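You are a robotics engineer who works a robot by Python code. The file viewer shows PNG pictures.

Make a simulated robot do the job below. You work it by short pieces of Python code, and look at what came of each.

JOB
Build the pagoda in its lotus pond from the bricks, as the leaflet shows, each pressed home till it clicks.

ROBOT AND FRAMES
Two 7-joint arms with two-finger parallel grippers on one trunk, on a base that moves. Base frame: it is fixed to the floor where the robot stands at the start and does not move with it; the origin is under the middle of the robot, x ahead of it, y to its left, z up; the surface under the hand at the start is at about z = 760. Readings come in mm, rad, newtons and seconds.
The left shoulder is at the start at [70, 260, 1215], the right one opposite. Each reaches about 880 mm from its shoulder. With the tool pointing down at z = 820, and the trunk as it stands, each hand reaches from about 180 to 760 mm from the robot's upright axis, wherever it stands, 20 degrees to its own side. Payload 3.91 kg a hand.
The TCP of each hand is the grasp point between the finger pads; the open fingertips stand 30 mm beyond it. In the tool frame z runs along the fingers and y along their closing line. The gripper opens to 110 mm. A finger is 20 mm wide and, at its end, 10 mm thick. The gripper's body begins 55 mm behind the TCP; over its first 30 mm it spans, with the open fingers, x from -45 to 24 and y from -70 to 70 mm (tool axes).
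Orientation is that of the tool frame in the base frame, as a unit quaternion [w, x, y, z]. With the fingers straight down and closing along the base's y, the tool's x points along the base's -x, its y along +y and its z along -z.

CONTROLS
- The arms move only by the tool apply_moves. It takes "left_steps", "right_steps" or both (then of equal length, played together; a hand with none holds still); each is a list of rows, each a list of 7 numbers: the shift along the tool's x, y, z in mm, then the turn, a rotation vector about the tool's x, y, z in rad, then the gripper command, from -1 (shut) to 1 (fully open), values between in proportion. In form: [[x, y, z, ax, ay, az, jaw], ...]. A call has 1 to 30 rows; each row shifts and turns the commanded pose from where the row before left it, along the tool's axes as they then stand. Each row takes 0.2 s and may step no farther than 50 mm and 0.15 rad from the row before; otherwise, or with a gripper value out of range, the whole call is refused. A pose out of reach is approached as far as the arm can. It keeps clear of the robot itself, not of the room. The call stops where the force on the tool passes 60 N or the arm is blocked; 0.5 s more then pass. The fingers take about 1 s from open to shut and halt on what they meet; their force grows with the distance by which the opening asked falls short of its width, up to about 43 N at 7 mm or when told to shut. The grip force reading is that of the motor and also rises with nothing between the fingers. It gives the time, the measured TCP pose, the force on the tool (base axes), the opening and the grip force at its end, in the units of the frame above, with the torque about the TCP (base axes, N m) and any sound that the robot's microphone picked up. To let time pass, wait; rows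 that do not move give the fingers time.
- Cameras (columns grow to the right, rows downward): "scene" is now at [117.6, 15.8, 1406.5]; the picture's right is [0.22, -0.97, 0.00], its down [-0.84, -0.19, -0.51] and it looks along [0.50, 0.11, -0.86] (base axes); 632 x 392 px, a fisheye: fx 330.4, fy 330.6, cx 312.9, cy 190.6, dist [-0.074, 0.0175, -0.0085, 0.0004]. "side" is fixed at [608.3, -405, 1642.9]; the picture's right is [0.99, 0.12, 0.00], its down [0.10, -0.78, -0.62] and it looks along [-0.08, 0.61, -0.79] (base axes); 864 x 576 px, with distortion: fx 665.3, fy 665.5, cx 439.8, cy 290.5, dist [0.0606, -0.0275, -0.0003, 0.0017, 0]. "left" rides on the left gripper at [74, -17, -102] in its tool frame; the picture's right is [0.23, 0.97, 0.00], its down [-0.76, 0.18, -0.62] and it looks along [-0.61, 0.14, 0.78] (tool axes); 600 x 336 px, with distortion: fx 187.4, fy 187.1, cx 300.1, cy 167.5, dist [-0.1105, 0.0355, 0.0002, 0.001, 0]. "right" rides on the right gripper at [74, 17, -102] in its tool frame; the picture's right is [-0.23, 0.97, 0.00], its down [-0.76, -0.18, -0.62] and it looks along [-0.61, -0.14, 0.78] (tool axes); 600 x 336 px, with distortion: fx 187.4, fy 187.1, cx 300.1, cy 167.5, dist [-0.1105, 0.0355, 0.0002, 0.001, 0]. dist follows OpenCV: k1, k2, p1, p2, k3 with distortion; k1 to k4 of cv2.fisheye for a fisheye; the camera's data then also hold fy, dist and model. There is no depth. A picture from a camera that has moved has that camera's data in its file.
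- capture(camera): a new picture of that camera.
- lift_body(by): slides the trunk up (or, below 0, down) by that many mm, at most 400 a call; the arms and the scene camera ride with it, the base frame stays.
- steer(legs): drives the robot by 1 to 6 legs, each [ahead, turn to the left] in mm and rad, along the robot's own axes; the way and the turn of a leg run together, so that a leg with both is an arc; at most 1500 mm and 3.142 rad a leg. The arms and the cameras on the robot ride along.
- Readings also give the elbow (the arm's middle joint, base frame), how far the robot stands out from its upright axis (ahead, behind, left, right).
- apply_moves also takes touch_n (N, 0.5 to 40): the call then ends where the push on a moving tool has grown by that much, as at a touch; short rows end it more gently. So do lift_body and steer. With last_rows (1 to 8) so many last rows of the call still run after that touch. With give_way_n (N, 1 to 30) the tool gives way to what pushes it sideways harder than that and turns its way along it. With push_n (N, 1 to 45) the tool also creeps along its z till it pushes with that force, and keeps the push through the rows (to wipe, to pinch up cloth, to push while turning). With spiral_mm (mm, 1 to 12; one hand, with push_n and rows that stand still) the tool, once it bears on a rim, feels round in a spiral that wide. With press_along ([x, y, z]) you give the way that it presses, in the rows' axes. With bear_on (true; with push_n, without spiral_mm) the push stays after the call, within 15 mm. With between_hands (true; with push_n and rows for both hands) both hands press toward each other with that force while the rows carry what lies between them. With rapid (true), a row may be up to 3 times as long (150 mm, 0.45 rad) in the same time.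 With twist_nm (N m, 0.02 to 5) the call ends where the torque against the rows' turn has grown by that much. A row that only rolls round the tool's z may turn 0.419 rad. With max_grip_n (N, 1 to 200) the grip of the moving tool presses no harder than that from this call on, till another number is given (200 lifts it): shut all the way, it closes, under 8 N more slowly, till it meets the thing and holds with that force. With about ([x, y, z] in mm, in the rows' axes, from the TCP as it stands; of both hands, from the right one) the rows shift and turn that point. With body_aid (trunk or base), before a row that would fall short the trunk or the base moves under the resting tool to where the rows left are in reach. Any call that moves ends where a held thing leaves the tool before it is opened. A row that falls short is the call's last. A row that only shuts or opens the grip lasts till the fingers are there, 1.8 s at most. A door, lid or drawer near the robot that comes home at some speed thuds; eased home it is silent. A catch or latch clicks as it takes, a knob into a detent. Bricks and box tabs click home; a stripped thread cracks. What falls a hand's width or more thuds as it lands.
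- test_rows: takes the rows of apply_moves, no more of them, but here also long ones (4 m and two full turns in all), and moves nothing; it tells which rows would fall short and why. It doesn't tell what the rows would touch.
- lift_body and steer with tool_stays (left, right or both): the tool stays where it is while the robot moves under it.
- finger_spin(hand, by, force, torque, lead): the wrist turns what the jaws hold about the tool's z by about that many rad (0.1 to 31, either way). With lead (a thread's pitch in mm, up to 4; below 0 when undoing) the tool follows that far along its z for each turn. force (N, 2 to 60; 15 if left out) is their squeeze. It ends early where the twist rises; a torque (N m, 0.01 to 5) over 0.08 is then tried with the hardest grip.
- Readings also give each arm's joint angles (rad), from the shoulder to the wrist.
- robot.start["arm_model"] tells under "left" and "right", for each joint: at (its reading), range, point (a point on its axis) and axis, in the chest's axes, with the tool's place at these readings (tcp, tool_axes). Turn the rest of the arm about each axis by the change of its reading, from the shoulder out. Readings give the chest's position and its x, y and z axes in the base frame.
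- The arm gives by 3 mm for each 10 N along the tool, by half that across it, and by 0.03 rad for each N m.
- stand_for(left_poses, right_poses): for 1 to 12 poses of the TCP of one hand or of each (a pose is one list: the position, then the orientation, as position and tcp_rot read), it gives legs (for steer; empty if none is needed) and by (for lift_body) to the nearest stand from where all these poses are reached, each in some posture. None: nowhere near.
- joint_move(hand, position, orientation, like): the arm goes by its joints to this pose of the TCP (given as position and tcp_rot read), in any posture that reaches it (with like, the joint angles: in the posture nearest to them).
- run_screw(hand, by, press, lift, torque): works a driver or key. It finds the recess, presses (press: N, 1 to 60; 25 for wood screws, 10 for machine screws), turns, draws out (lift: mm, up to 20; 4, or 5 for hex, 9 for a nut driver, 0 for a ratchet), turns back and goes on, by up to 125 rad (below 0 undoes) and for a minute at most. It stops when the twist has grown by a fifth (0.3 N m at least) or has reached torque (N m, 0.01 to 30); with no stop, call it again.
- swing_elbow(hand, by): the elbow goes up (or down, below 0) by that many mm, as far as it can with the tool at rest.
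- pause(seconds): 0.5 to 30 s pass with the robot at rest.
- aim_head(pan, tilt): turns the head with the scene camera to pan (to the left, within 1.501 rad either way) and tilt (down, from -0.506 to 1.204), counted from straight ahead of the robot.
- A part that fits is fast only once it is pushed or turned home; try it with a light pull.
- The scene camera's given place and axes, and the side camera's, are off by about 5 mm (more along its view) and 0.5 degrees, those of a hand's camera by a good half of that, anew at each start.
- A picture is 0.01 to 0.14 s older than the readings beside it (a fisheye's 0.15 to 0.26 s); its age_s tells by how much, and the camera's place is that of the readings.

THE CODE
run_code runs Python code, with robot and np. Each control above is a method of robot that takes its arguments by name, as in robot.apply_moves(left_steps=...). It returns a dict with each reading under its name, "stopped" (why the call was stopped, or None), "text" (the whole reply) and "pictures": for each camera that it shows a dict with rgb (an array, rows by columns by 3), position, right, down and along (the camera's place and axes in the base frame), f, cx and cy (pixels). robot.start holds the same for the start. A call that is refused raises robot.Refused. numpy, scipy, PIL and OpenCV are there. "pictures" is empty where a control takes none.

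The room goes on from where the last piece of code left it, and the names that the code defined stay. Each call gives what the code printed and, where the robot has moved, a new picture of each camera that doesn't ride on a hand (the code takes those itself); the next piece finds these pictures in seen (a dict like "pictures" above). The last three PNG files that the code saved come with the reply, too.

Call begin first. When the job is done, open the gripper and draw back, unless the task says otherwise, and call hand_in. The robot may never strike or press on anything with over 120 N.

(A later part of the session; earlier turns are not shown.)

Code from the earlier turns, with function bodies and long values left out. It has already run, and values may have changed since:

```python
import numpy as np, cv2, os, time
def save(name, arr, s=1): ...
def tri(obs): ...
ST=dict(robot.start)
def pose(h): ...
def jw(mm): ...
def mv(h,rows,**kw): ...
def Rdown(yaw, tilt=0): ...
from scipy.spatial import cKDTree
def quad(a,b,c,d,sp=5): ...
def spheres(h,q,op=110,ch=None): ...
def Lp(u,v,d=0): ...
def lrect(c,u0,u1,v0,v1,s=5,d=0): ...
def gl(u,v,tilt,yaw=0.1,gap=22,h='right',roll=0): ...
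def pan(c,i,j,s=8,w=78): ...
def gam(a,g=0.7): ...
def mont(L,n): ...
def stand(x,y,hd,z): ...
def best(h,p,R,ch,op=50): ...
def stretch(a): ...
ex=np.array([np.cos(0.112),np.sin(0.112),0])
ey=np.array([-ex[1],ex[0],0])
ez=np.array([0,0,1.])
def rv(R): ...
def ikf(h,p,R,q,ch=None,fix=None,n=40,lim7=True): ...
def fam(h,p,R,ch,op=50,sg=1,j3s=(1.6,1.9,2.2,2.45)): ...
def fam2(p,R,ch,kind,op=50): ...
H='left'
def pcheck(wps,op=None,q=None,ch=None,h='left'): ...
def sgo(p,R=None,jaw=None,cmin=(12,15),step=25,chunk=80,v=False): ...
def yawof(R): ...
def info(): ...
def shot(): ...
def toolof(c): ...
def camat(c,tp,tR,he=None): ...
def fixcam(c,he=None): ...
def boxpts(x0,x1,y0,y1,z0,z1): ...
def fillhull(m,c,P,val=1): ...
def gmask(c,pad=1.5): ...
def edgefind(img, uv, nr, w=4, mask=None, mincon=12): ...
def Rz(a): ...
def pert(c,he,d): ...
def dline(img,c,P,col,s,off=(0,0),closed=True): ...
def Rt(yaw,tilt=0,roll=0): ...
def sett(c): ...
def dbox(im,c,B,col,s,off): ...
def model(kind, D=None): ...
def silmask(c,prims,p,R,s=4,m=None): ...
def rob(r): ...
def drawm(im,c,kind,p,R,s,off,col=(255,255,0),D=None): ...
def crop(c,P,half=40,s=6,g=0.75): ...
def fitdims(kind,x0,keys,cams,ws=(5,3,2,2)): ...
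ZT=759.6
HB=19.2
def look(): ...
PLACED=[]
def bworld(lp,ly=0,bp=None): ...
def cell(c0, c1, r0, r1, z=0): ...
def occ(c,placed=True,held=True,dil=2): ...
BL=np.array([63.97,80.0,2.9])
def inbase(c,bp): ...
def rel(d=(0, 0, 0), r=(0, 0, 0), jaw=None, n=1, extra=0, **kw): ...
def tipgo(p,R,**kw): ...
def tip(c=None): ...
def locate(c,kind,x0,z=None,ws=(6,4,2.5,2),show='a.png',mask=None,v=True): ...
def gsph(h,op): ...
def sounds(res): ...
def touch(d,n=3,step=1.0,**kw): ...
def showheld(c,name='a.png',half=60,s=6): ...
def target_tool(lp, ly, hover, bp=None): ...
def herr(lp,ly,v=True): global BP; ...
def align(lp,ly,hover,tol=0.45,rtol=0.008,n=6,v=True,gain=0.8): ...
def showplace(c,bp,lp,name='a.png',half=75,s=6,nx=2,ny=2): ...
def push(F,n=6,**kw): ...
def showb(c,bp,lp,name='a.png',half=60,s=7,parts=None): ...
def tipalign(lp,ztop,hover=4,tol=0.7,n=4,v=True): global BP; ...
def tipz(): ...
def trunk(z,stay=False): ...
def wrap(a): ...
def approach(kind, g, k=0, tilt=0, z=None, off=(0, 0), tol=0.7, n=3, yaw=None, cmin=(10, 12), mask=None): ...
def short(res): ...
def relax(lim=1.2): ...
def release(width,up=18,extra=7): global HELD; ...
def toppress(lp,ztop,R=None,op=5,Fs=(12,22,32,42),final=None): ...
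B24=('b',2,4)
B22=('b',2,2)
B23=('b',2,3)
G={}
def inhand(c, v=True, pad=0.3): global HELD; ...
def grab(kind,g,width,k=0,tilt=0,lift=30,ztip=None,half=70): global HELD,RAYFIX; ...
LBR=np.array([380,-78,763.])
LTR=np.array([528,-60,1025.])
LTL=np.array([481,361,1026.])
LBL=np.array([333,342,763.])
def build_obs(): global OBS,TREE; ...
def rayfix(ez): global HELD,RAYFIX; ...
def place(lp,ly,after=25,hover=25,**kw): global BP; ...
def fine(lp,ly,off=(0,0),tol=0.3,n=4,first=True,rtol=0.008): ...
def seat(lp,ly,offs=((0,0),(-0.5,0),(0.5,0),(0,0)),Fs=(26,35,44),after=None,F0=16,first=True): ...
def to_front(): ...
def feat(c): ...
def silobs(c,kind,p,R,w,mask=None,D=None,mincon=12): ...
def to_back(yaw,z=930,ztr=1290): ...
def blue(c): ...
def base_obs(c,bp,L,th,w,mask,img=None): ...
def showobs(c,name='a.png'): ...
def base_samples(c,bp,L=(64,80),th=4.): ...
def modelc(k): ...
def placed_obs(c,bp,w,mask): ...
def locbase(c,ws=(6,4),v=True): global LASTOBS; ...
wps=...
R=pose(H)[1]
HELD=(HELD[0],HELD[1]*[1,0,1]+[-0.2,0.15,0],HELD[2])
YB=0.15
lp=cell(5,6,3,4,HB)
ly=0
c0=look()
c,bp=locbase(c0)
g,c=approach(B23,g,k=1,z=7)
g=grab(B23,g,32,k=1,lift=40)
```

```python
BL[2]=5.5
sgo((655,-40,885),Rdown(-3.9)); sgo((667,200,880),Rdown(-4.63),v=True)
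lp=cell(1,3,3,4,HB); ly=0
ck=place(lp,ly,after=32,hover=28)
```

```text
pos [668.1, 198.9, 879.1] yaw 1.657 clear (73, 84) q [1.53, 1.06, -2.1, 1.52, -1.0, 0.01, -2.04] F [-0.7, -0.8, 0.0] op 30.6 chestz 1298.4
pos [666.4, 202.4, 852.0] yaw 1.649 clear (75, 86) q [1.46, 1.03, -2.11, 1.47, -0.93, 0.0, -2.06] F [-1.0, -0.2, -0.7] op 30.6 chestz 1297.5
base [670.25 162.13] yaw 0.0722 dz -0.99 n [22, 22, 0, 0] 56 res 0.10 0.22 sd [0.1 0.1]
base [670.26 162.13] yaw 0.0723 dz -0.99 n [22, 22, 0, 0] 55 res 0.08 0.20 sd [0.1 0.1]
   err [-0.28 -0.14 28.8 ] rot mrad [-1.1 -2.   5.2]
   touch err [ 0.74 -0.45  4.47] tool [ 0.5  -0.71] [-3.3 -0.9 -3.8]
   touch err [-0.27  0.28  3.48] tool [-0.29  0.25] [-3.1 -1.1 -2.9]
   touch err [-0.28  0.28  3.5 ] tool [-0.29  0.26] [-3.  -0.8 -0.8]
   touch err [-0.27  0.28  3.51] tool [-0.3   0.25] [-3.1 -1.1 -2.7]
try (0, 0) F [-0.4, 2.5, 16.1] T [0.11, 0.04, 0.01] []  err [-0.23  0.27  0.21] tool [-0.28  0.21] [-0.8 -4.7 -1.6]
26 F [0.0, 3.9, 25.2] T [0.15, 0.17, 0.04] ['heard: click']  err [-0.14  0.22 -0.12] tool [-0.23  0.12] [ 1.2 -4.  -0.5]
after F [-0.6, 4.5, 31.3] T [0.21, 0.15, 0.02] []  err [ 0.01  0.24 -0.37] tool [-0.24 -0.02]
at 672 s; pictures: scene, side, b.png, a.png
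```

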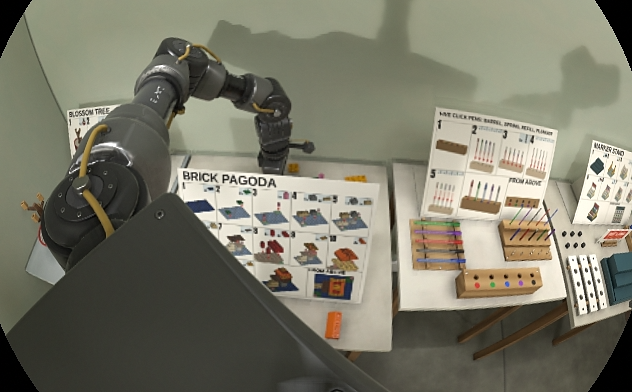

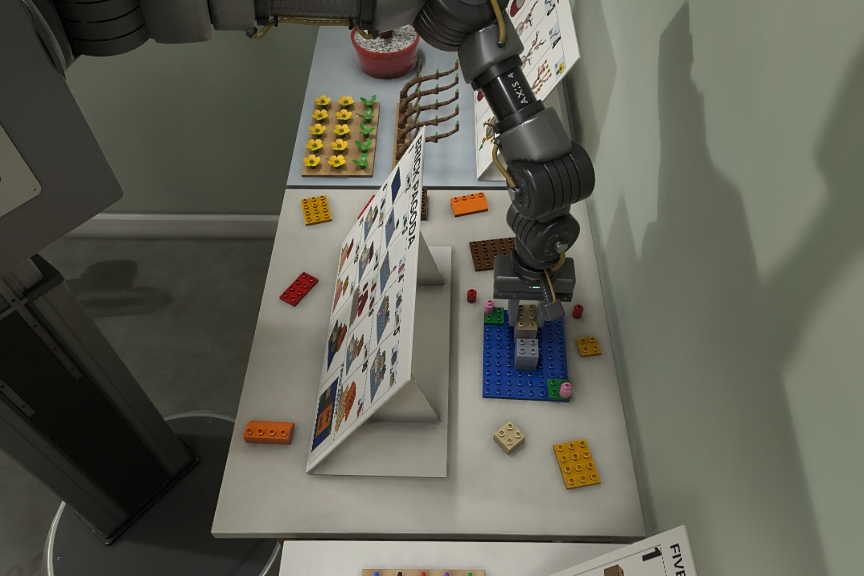

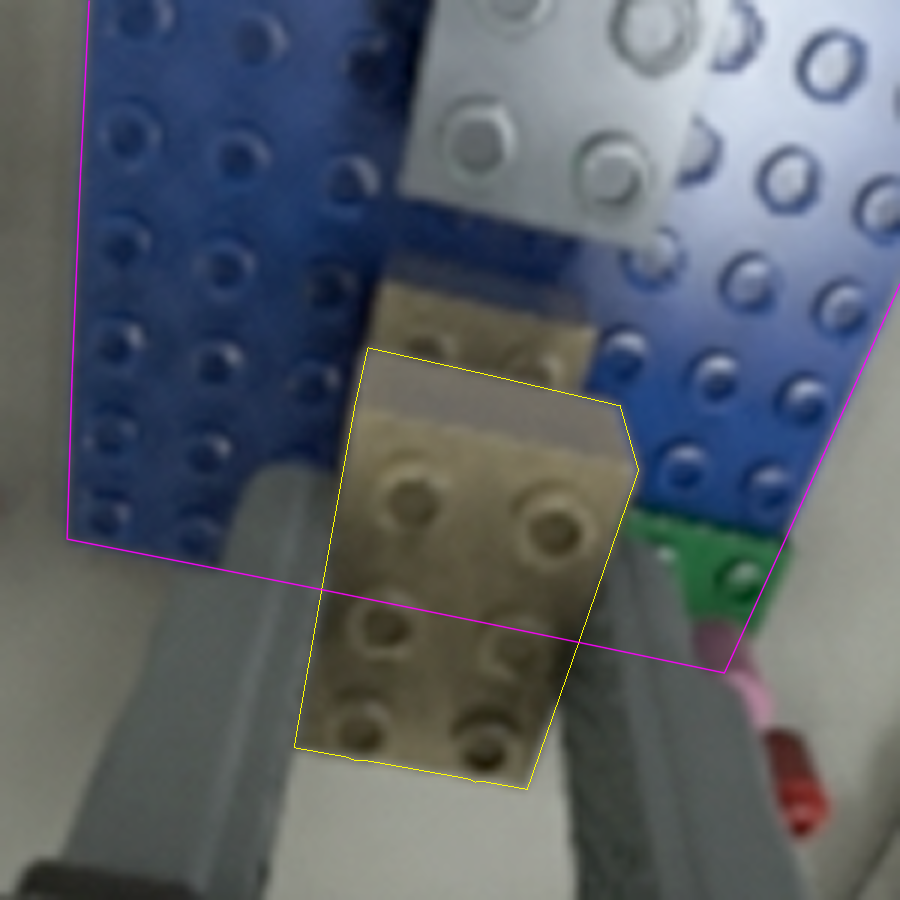

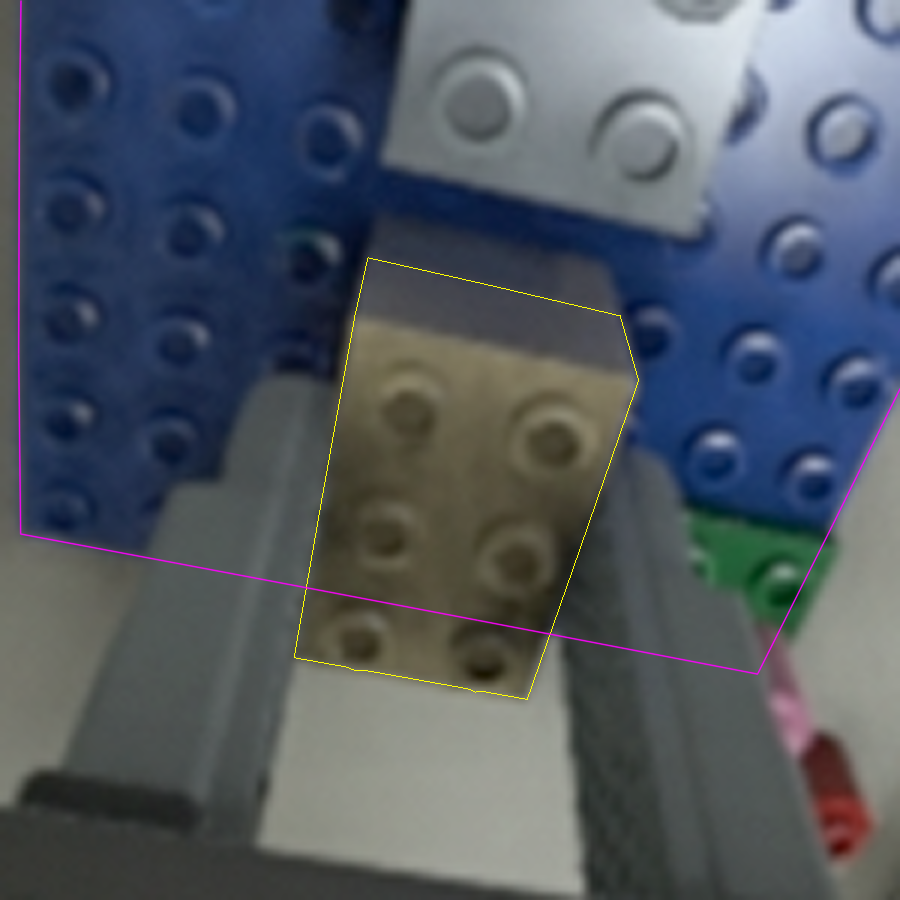

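```python
release(32,up=30); PLACED.append(('tan23',B23,lp,0))
c,bp=locbase(look()); BP=bp.copy()
g=G['tan22']
sgo((667,190,880),Rdown(-4.6),jaw=jw(46)); sgo((656,20,880),Rdown(-3.9)); tipgo((g[0],g[1],ZT+50),Rdown(g[2]+np.pi/2),v=True)
CHROMA=True
c=look(); g=locate(c,B22,g,show=None)
g,c=approach(B22,g,k=1,z=30)
g,c=approach(B22,g,k=1,z=7)
g=grab(B22,g,32,k=1,lift=40); CHROMA=False
os.replace('a.png','c.png')
if 29<ST['left_opening']<33:
    sgo((656,20,895),Rdown(-3.9)); sgo((667,190,895),Rdown(-4.63),v=True)
    lp=cell(2,3,3,4,2*HB); ly=0
    ck=place(lp,ly,after=28,hover=25)
```

```text
release [-0.41 -0.2   0.32] F [0.6, 0.8, 0.0] T [0.01, -0.01, 0.06] [] 
up F [0.3, 0.2, 0.4] T [-0.02, -0.02, 0.0] [] 
base [668.77 162.37] yaw 0.0681 dz 0.28 n [22, 21, 0, 0] 89 res 0.11 0.25 sd [0.1 0.1]
pos [656.8, 14.3, 840.6] yaw 2.385 clear (85, 83) q [1.36, 0.64, -1.91, 1.31, -1.08, -0.04, -1.1] F [-0.2, -0.3, -0.2] op 46.1 chestz 1296.6
part [655.253, 14.917, 0.828] n 63 res 0.21
approach: part [654.263, 13.829, 0.849] tip [654.5  14.1 789.7]
approach: part [655.426, 14.614, 0.862] tip [655.3  14.9 767.1]
opening 30.5 grip 42.6 F [-0.2, -0.2, -0.2]
part [654.49, 14.581, 0.891] n 30 res 0.35
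in hand [-0.49  0.08 37.3 ] rot dev [  1.2  -5.  -37. ]
lifted: opening 30.5 F [0.0, -0.8, -0.3] None
in hand refit [-0.33 -0.2  -0.  ] n 33 near 10 0.24 far 12 1.28
pos [668.5, 191.1, 894.3] yaw 1.649 clear (74, 85) q [1.52, 1.06, -2.04, 1.54, -1.06, -0.01, -2.04] F [-0.1, 1.0, -0.1] op 30.5 chestz 1299.2
pos [667.0, 194.8, 868.0] yaw 1.637 clear (75, 85) q [1.46, 1.04, -2.04, 1.49, -1.0, -0.01, -2.07] F [-0.5, -0.1, -0.7] op 30.5 chestz 1299.2
base [669.76 162.31] yaw 0.0698 dz 0.02 n [22, 22, 0, 0] 52 res 0.13 0.22 sd [0.12 0.16]
base [669.76 162.3 ] yaw 0.0698 dz 0.02 n [22, 22, 0, 0] 52 res 0.12 0.23 sd [0.12 0.17]
   err [-0.92  0.31 26.06] rot mrad [-3.9  1.9 -1.7]
   touch err [-0.17  0.23  3.77] tool [-0.24  0.16] [ 6.4 -5.5 -3.6]
try (0, 0) F [0.4, 1.6, 15.8] T [-0.11, 0.09, -0.03] ['heard: click']  err [-0.13  0.21 -0.02] tool [-0.22  0.12] [ 2.4 -6.8 -2.8]
after F [-1.5, 3.2, 26.8] T [-0.07, 0.12, 0.02] []  err [ 0.01  0.16 -0.16] tool [-0.16 -0.02]
at 702 s; pictures: scene, side, c.png, b.png, a.png
```

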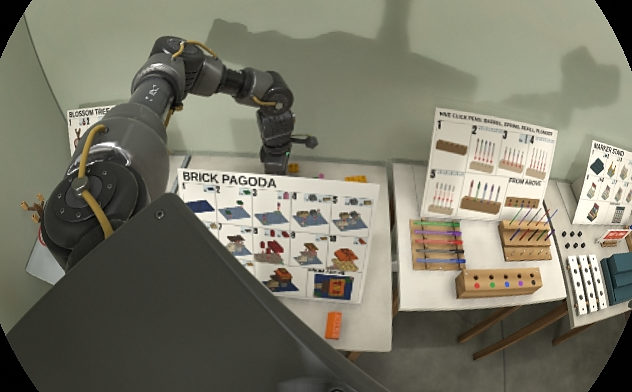

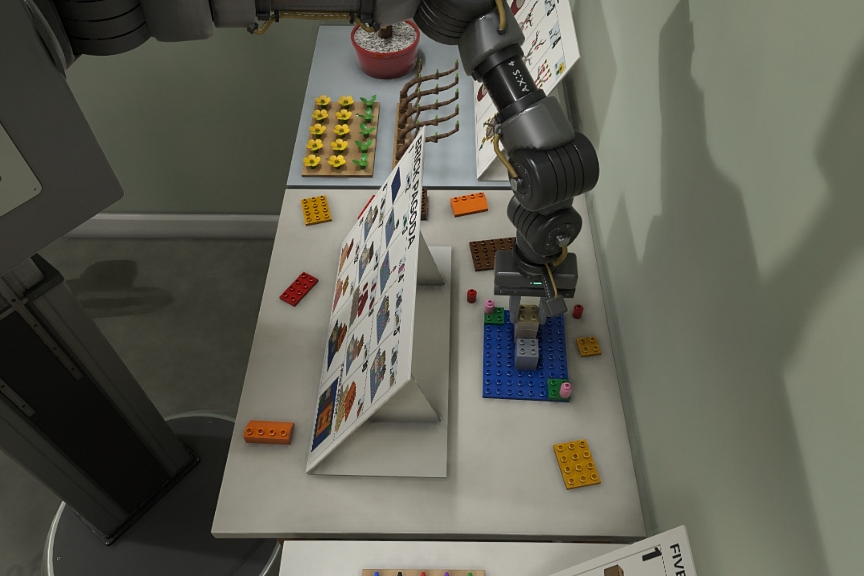

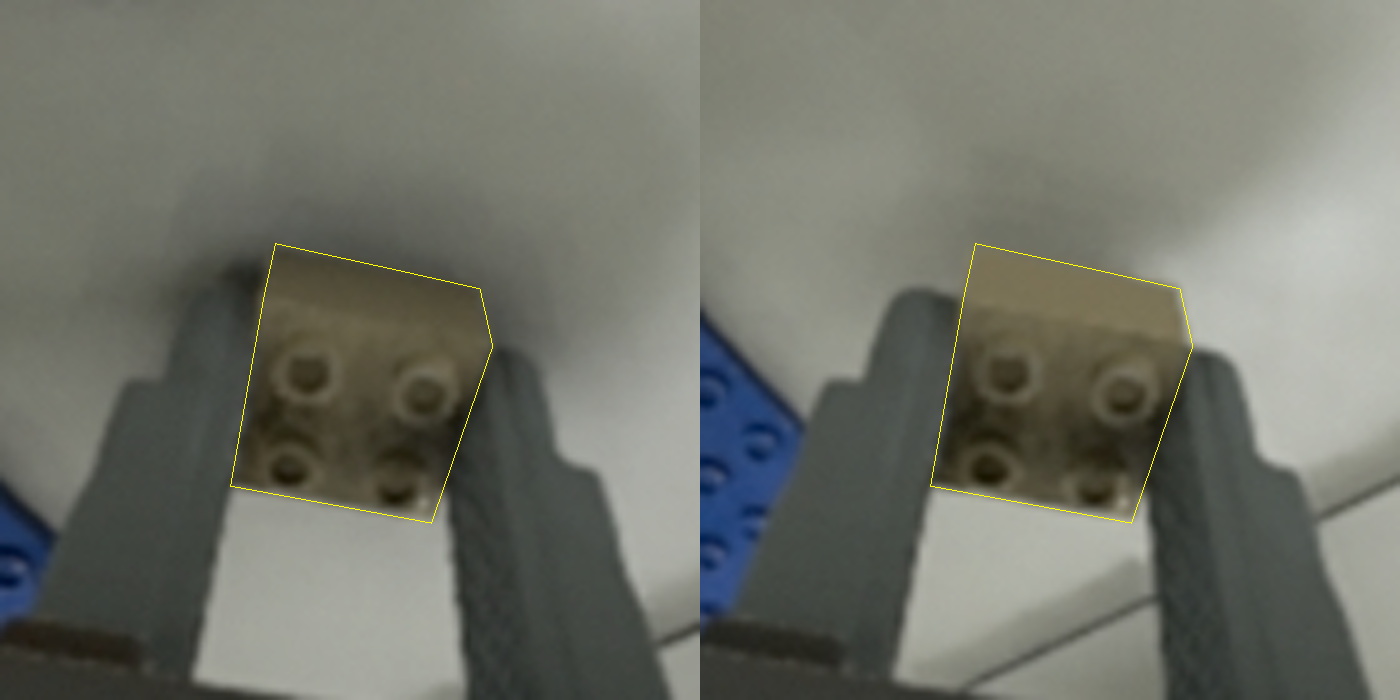

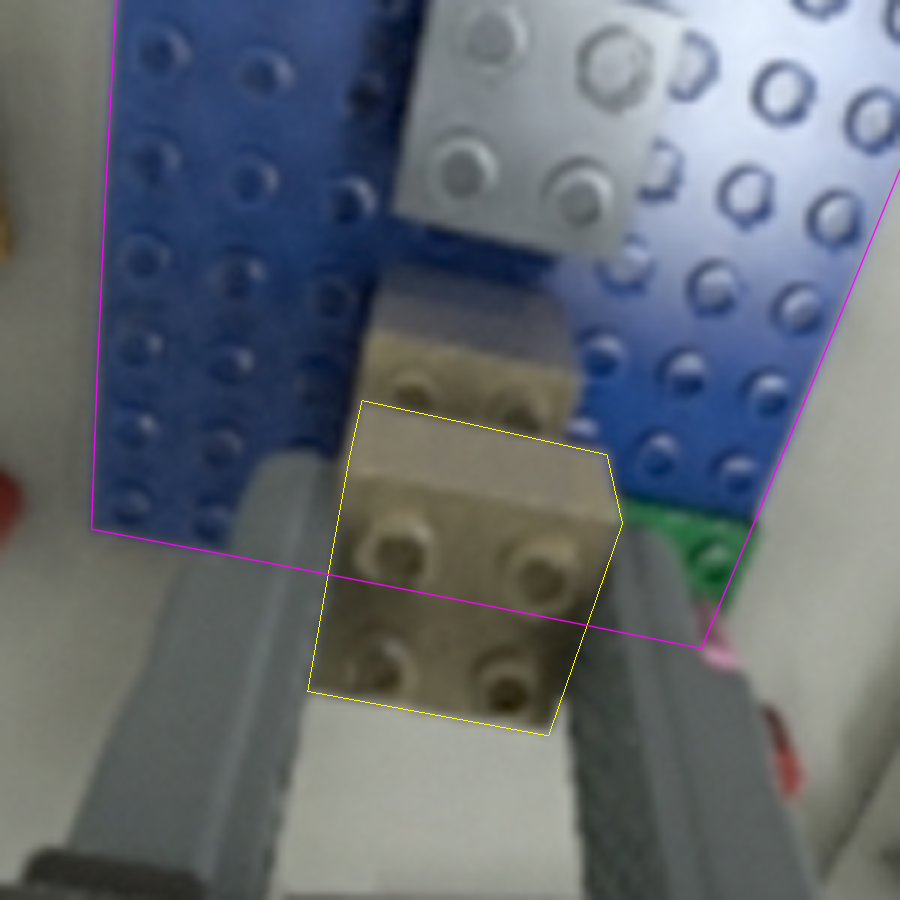

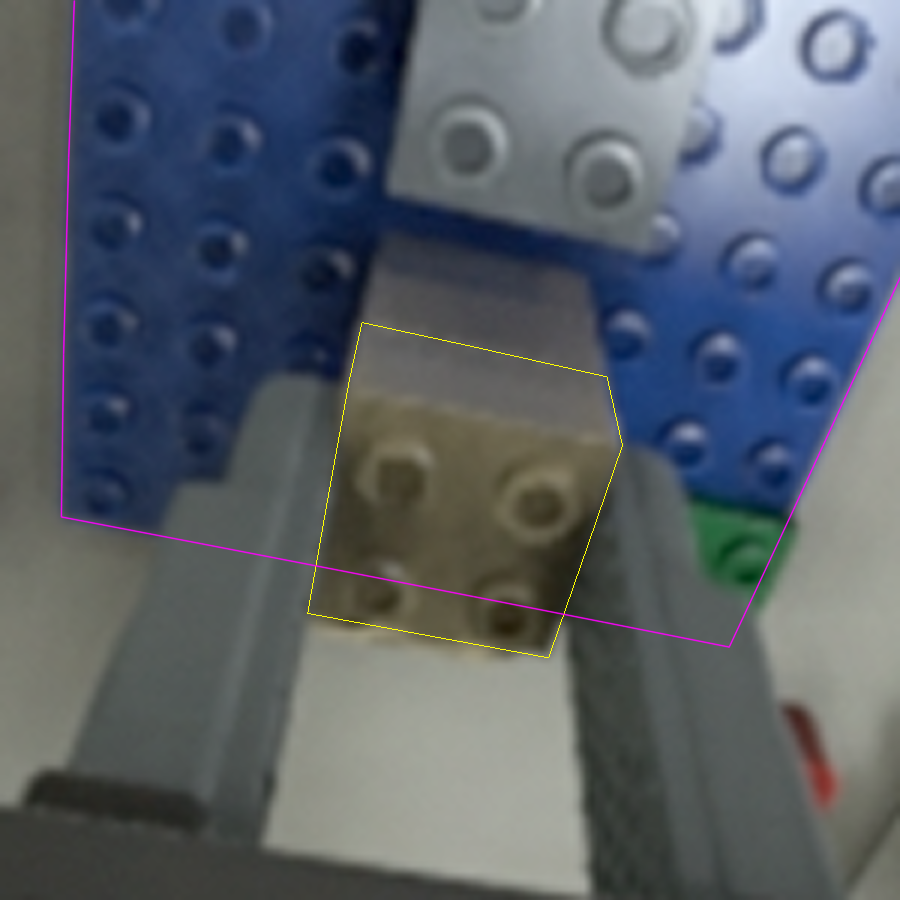

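```python
release(32,up=30); PLACED.append(('tan22',B22,lp,0))
c,bp=locbase(look()); BP=bp.copy()
g=G['brown24']
sgo((650,260,900),Rdown(-3.8),jaw=jw(78)); sgo((600,430,890),Rdown(-3.02),v=True)
wps=[((500,455,880),Rdown(-3.02)),((459,455,840),Rdown(-3.02)),((459,455,797),Rdown(-3.02))]
for x in pcheck(wps,78): print(x)
for p,R in wps[:2]: sgo(p,R,v=True)
c=look(); g=locate(c,B24,g,show='b.png'); save('c.png',c['rgb'],2)
```

```text
release [-0.03 -0.28  0.72] F [0.5, -1.1, -0.1] T [0.0, 0.01, -0.01] [] 
up F [-0.8, 0.5, 0.5] T [0.01, -0.01, 0.02] [] 
base [670.7  161.77] yaw 0.0724 dz 0.31 n [22, 22, 0, 0] 74 res 0.14 0.25 sd [0.11 0.17]
pos [601.3, 429.0, 890.6] yaw -3.018 clear (57, 94) q [1.31, 1.57, -1.88, 1.54, -1.0, 0.02, -0.93] F [0.0, 0.1, -0.4] op 78.3 chestz 1298.4
([29, 52], 0.0, [1.24, 1.78, -1.98, 1.81, -0.85, -0.09, -0.92])
([15, 42], 0.0, [1.19, 1.75, -2.16, 1.85, -0.61, -0.16, -0.92])
([9, 42], 0.0, [1.15, 1.62, -2.31, 1.75, -0.41, -0.14, -0.88])
pos [500.1, 454.5, 879.2] yaw -3.029 clear (30, 50) q [1.2, 1.78, -1.92, 1.82, -0.86, -0.09, -0.92] F [0.1, 0.4, -0.1] op 78.3 chestz 1292.6
pos [458.0, 454.6, 840.2] yaw -3.018 clear (16, 43) q [1.13, 1.77, -2.1, 1.87, -0.61, -0.16, -0.92] F [-0.2, 0.1, 0.0] op 78.3 chestz 1292.6
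part [462.93, 455.006, 0.103] n 70 res 0.54
at 719 s; pictures: scene, side, b.png, c.png
```

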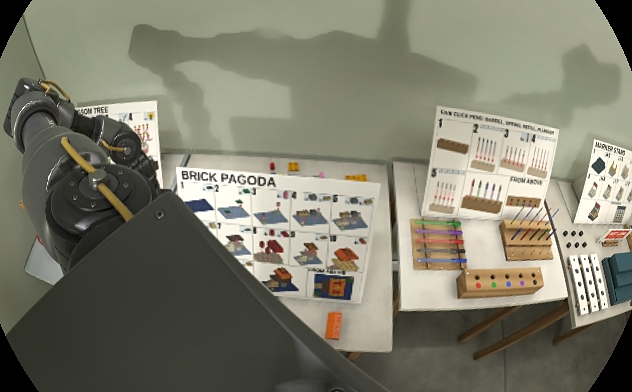

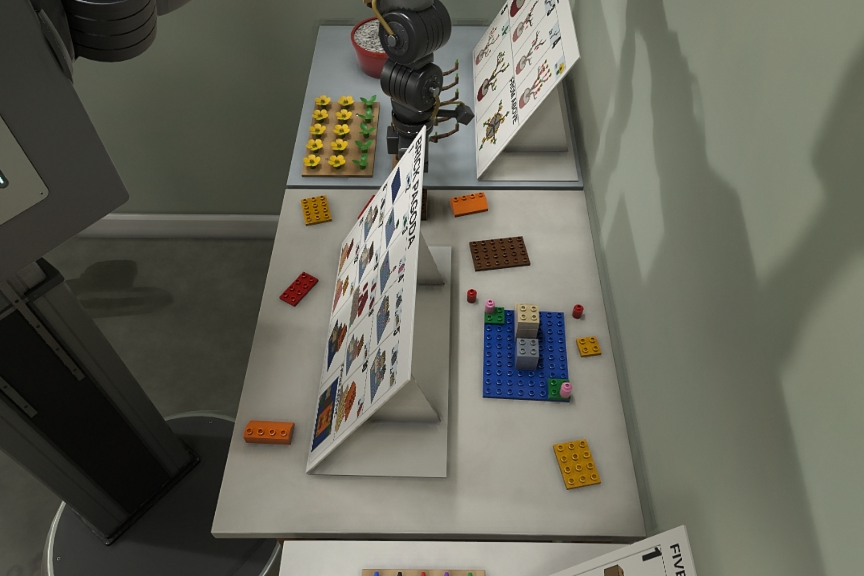

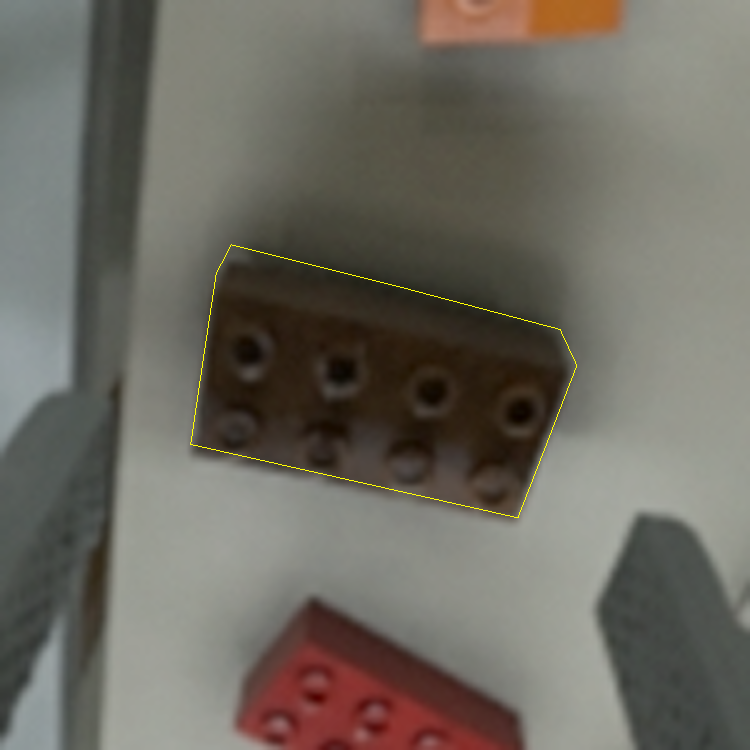

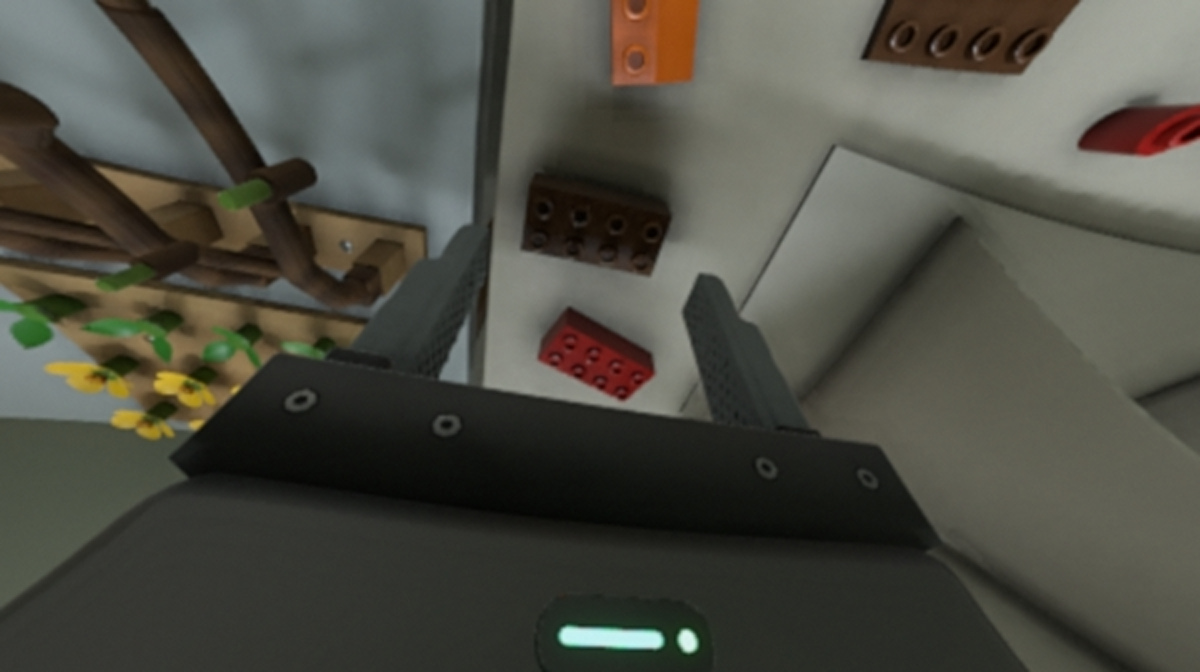

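```python
ca=c
sgo((435,450,842),Rdown(-3.02)); cb=look()
save('a.png',np.vstack([gam(ca['rgb'][0:200,0:300]),gam(cb['rgb'][0:200,0:300])]),4)
CHROMA=True; g=locate(ca,B24,G['brown24'],show='b.png'); G['red24']=locate(cb,B24,(381,421,-0.3),ws=(8,6,4,2.5,2),show='c.png'); CHROMA=False
```

```text
part [458.347, 453.583, 0.295] n 58 res 0.61
part [381.865, 424.519, -0.318] n 76 res 0.56
at 720 s; pictures: scene, side, a.png, b.png, c.png
```

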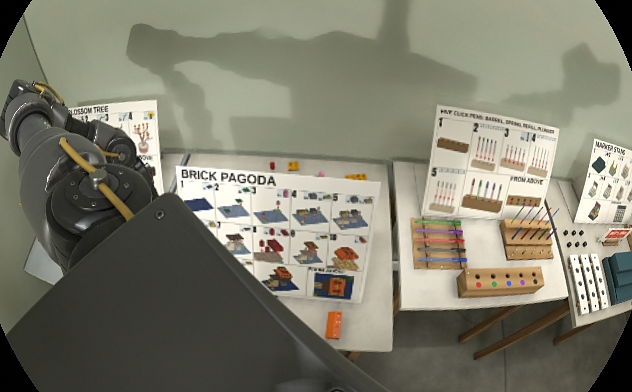

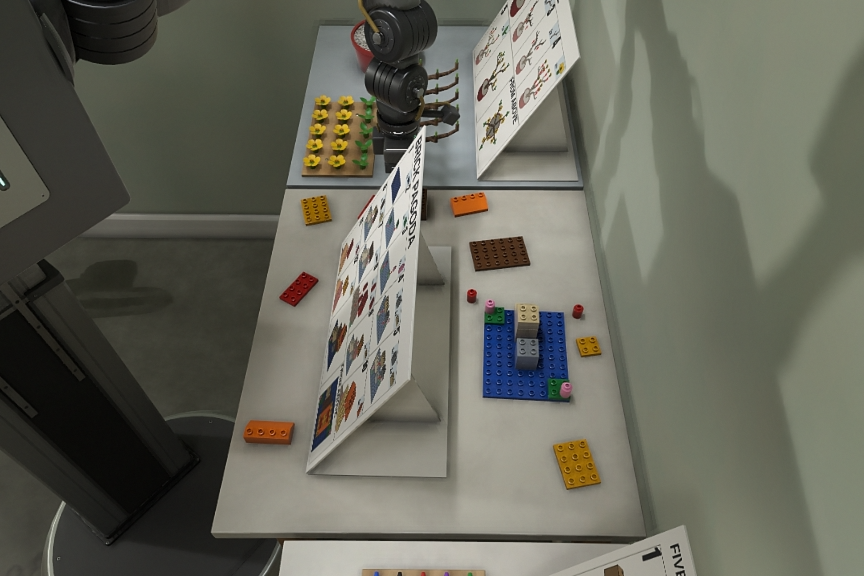

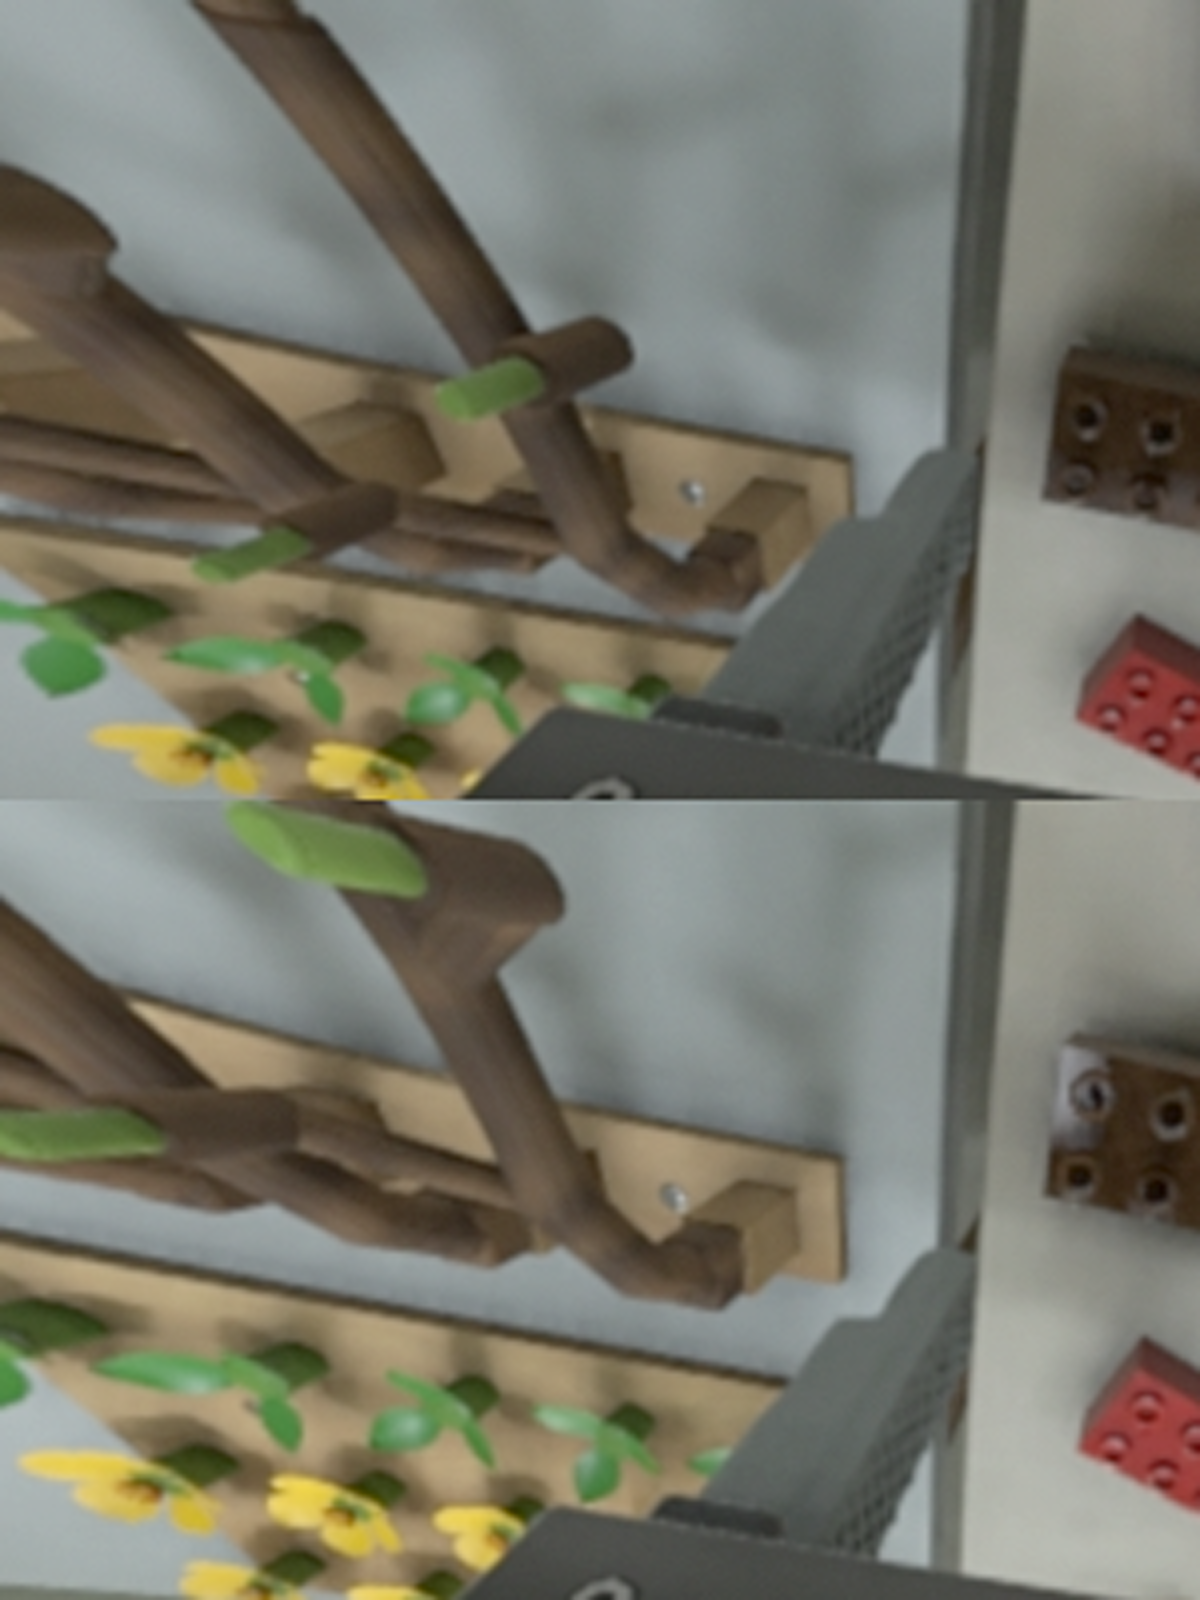

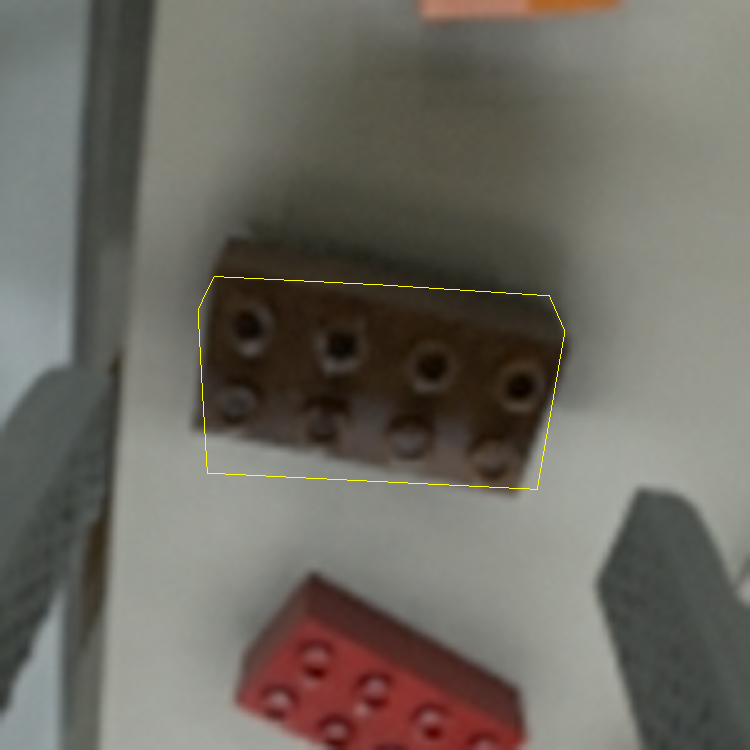

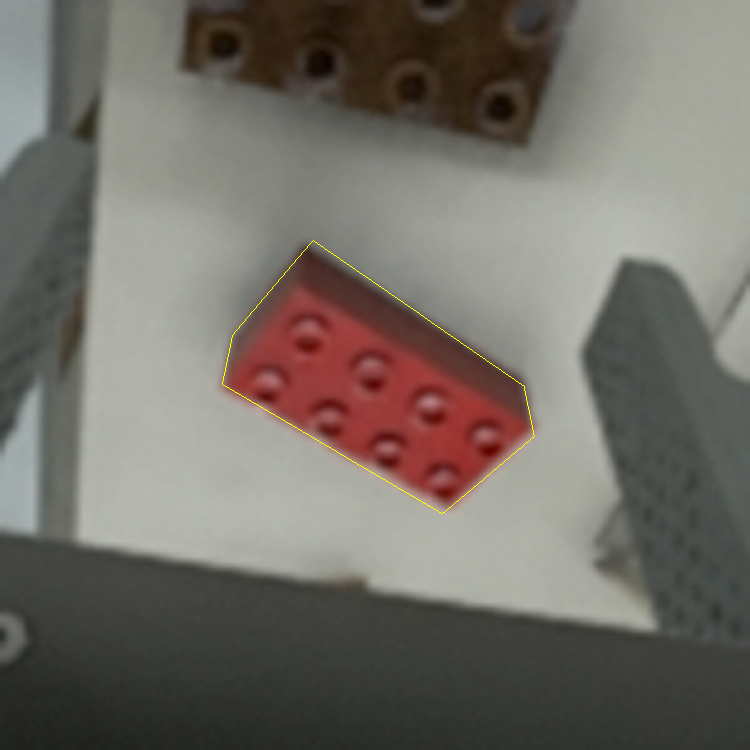

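```python
for a,b in[((612,348),(535,92)),((455,402),(255,28)),((600,560),(565,415)),((720,570),(700,470))]:
    print(tri([(ca,np.array(a)/4),(cb,np.array(b)/4)]))
TOPONLY=False
_silobs=silobs
def silobs(c,kind,p,R,w,mask=None,D=None,mincon=12):
    i,uv,nr=_silobs(c,kind,p,R,w,mask,D,mincon)
    if TOPONLY and len(i):
        k=modelc(kind)[1][i,2]>5; return i[k],uv[k],nr[k]
    return i,uv,nr
TOPONLY=True
g=locate(ca,B24,G['brown24'],show='b.png'); g=locate(cb,B24,g,show='a.png'); TOPONLY=False
G['red24']=locate(cb,B24,G['red24'],show='c.png')
```

```text
(array([482.27, 534.7 , 850.29]), [0.3, 0.3])
(array([484.24, 534.23, 873.87]), [0.3, 0.3])
(array([434.24, 551.71, 831.82]), [0.4, 0.4])
(array([403.82, 553.05, 789.35]), [0.2, 0.2])
part [461.357, 454.768, 0.116] n 49 res 0.19
part [460.419, 455.031, 0.121] n 44 res 0.15
part [382.389, 425.091, -0.272] n 76 res 0.22
at 720 s; pictures: b.png, a.png, c.png
```

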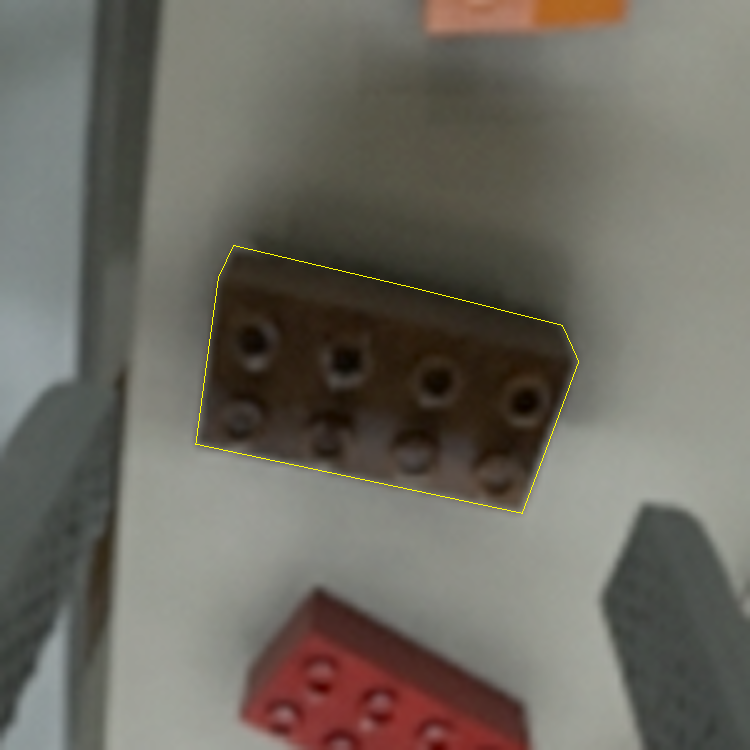

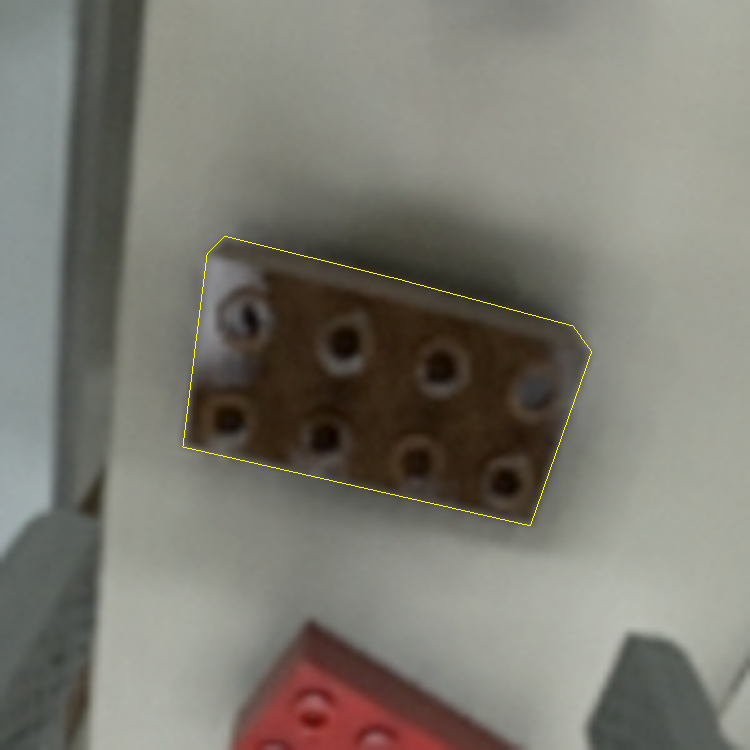

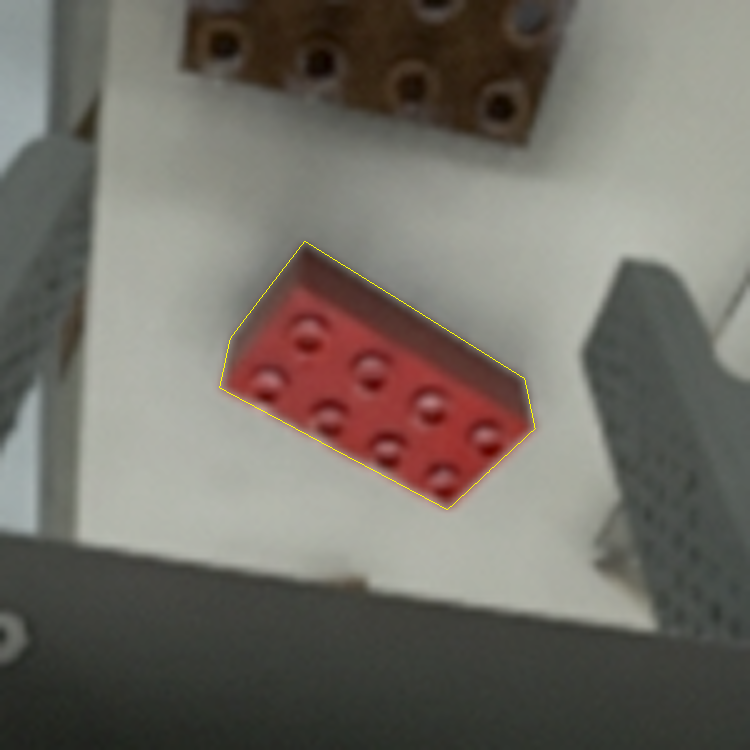

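```python
def capsule(a,b,r=4):
    a=np.array(a,float);b=np.array(b,float); P=a+np.outer(np.linspace(0,1,int(np.linalg.norm(b-a)/3)+2),b-a)
    return np.vstack([P+d for d in np.r_[np.eye(3),-np.eye(3)]*r])
def build_obs():
    global OBS,TREE
    o=[quad(LBR,LTR,LTL,LBL,4)]
    for p in[(554,20,762),(528,279,762)]:
        p=np.array(p,float); e=np.array([0.993,0.12,0])
        o.append(quad(p,p-e*175,p-e*55+[0,0,210],p-e*55+[0,0,210]))
    o.append(quad((560,532,765),(708,553,1032),(640,965,1036),(490,945,765),8))
    o.append(quad((654,-200,765),(797,-176,1042),(860,-590,1042),(715,-615,765),8))
    w=ex*834
    o.append(quad(w-ey*600+ez*750,w-ey*600+ez*1600,w+ey*900+ez*1600,w+ey*900+ez*750,10))
    o.append(quad((400,560,885),(535,570,885),(520,760,885),(390,750,885),8))
    o+=[capsule((404,553,765),(404,553,800),10),capsule((404,553,800),(434,552,832),7),capsule((434,552,832),(519,564,860),6),capsule((519,564,860),(519,564,881)),capsule((465,555,843),(482,535,850)),capsule((482,535,850),(484,534,876))]
    o.append(quad((250,535,800),(380,545,800),(360,760,800),(230,750,800),8))
    o.append(quad((350,-200,830),(650,-200,830),(650,-500,900),(350,-500,900),10))
    OBS=np.vstack(o); TREE=cKDTree(OBS)
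build_obs()
TOPONLY=True
mv(H,[[0,0,0,0,0,0,jw(76)]])
g,c=approach(B24,g,k=2,z=30,tilt=-0.12); info()
g,c=approach(B24,g,k=2,z=7,tilt=-0.12); info()
mv(H,[[0,0,0,0,0,0,jw(68)]])
g=grab(B24,g,64,k=2,tilt=-0.12,lift=60,half=80); TOPONLY=False
inhand(look()); HELD=(HELD[0],HELD[1]+[0,YB,0],HELD[2])
```

```text
approach: part [459.712, 455.176, 0.119] tip [461.  454.7 791. ]
pos [457.4, 453.5, 820.7] yaw -3.030 clear (26, 45) q [1.07, 1.72, -2.23, 1.86, -0.32, -0.26, -0.94] F [-0.5, -0.9, -0.7] op 75.8 chestz 1299.2
approach: part [459.873, 454.917, 0.119] tip [459.7 455.4 767.5]
pos [456.3, 454.3, 797.2] yaw -3.025 clear (25, 44) q [1.03, 1.64, -2.29, 1.81, -0.22, -0.26, -0.92] F [0.1, -0.4, 0.3] op 75.8 chestz 1299.2
opening 62.1 grip 43.2 F [-0.1, -0.4, -0.9]
part [460.075, 455.496, 0.117] n 27 res 0.13
in hand [-0.86  0.26 37.56] rot dev [-0.5  3.  -0.5]
lifted: opening 62.1 F [-0.3, 0.0, -0.7] None
in hand refit [-0.88  0.06  0.  ] n 28 near 0 None far 20 0.09
in hand refit [-1.13  0.06 -0.  ] n 50 near 20 0.14 far 20 0.36
at 728 s; pictures: scene, side, a.png
```

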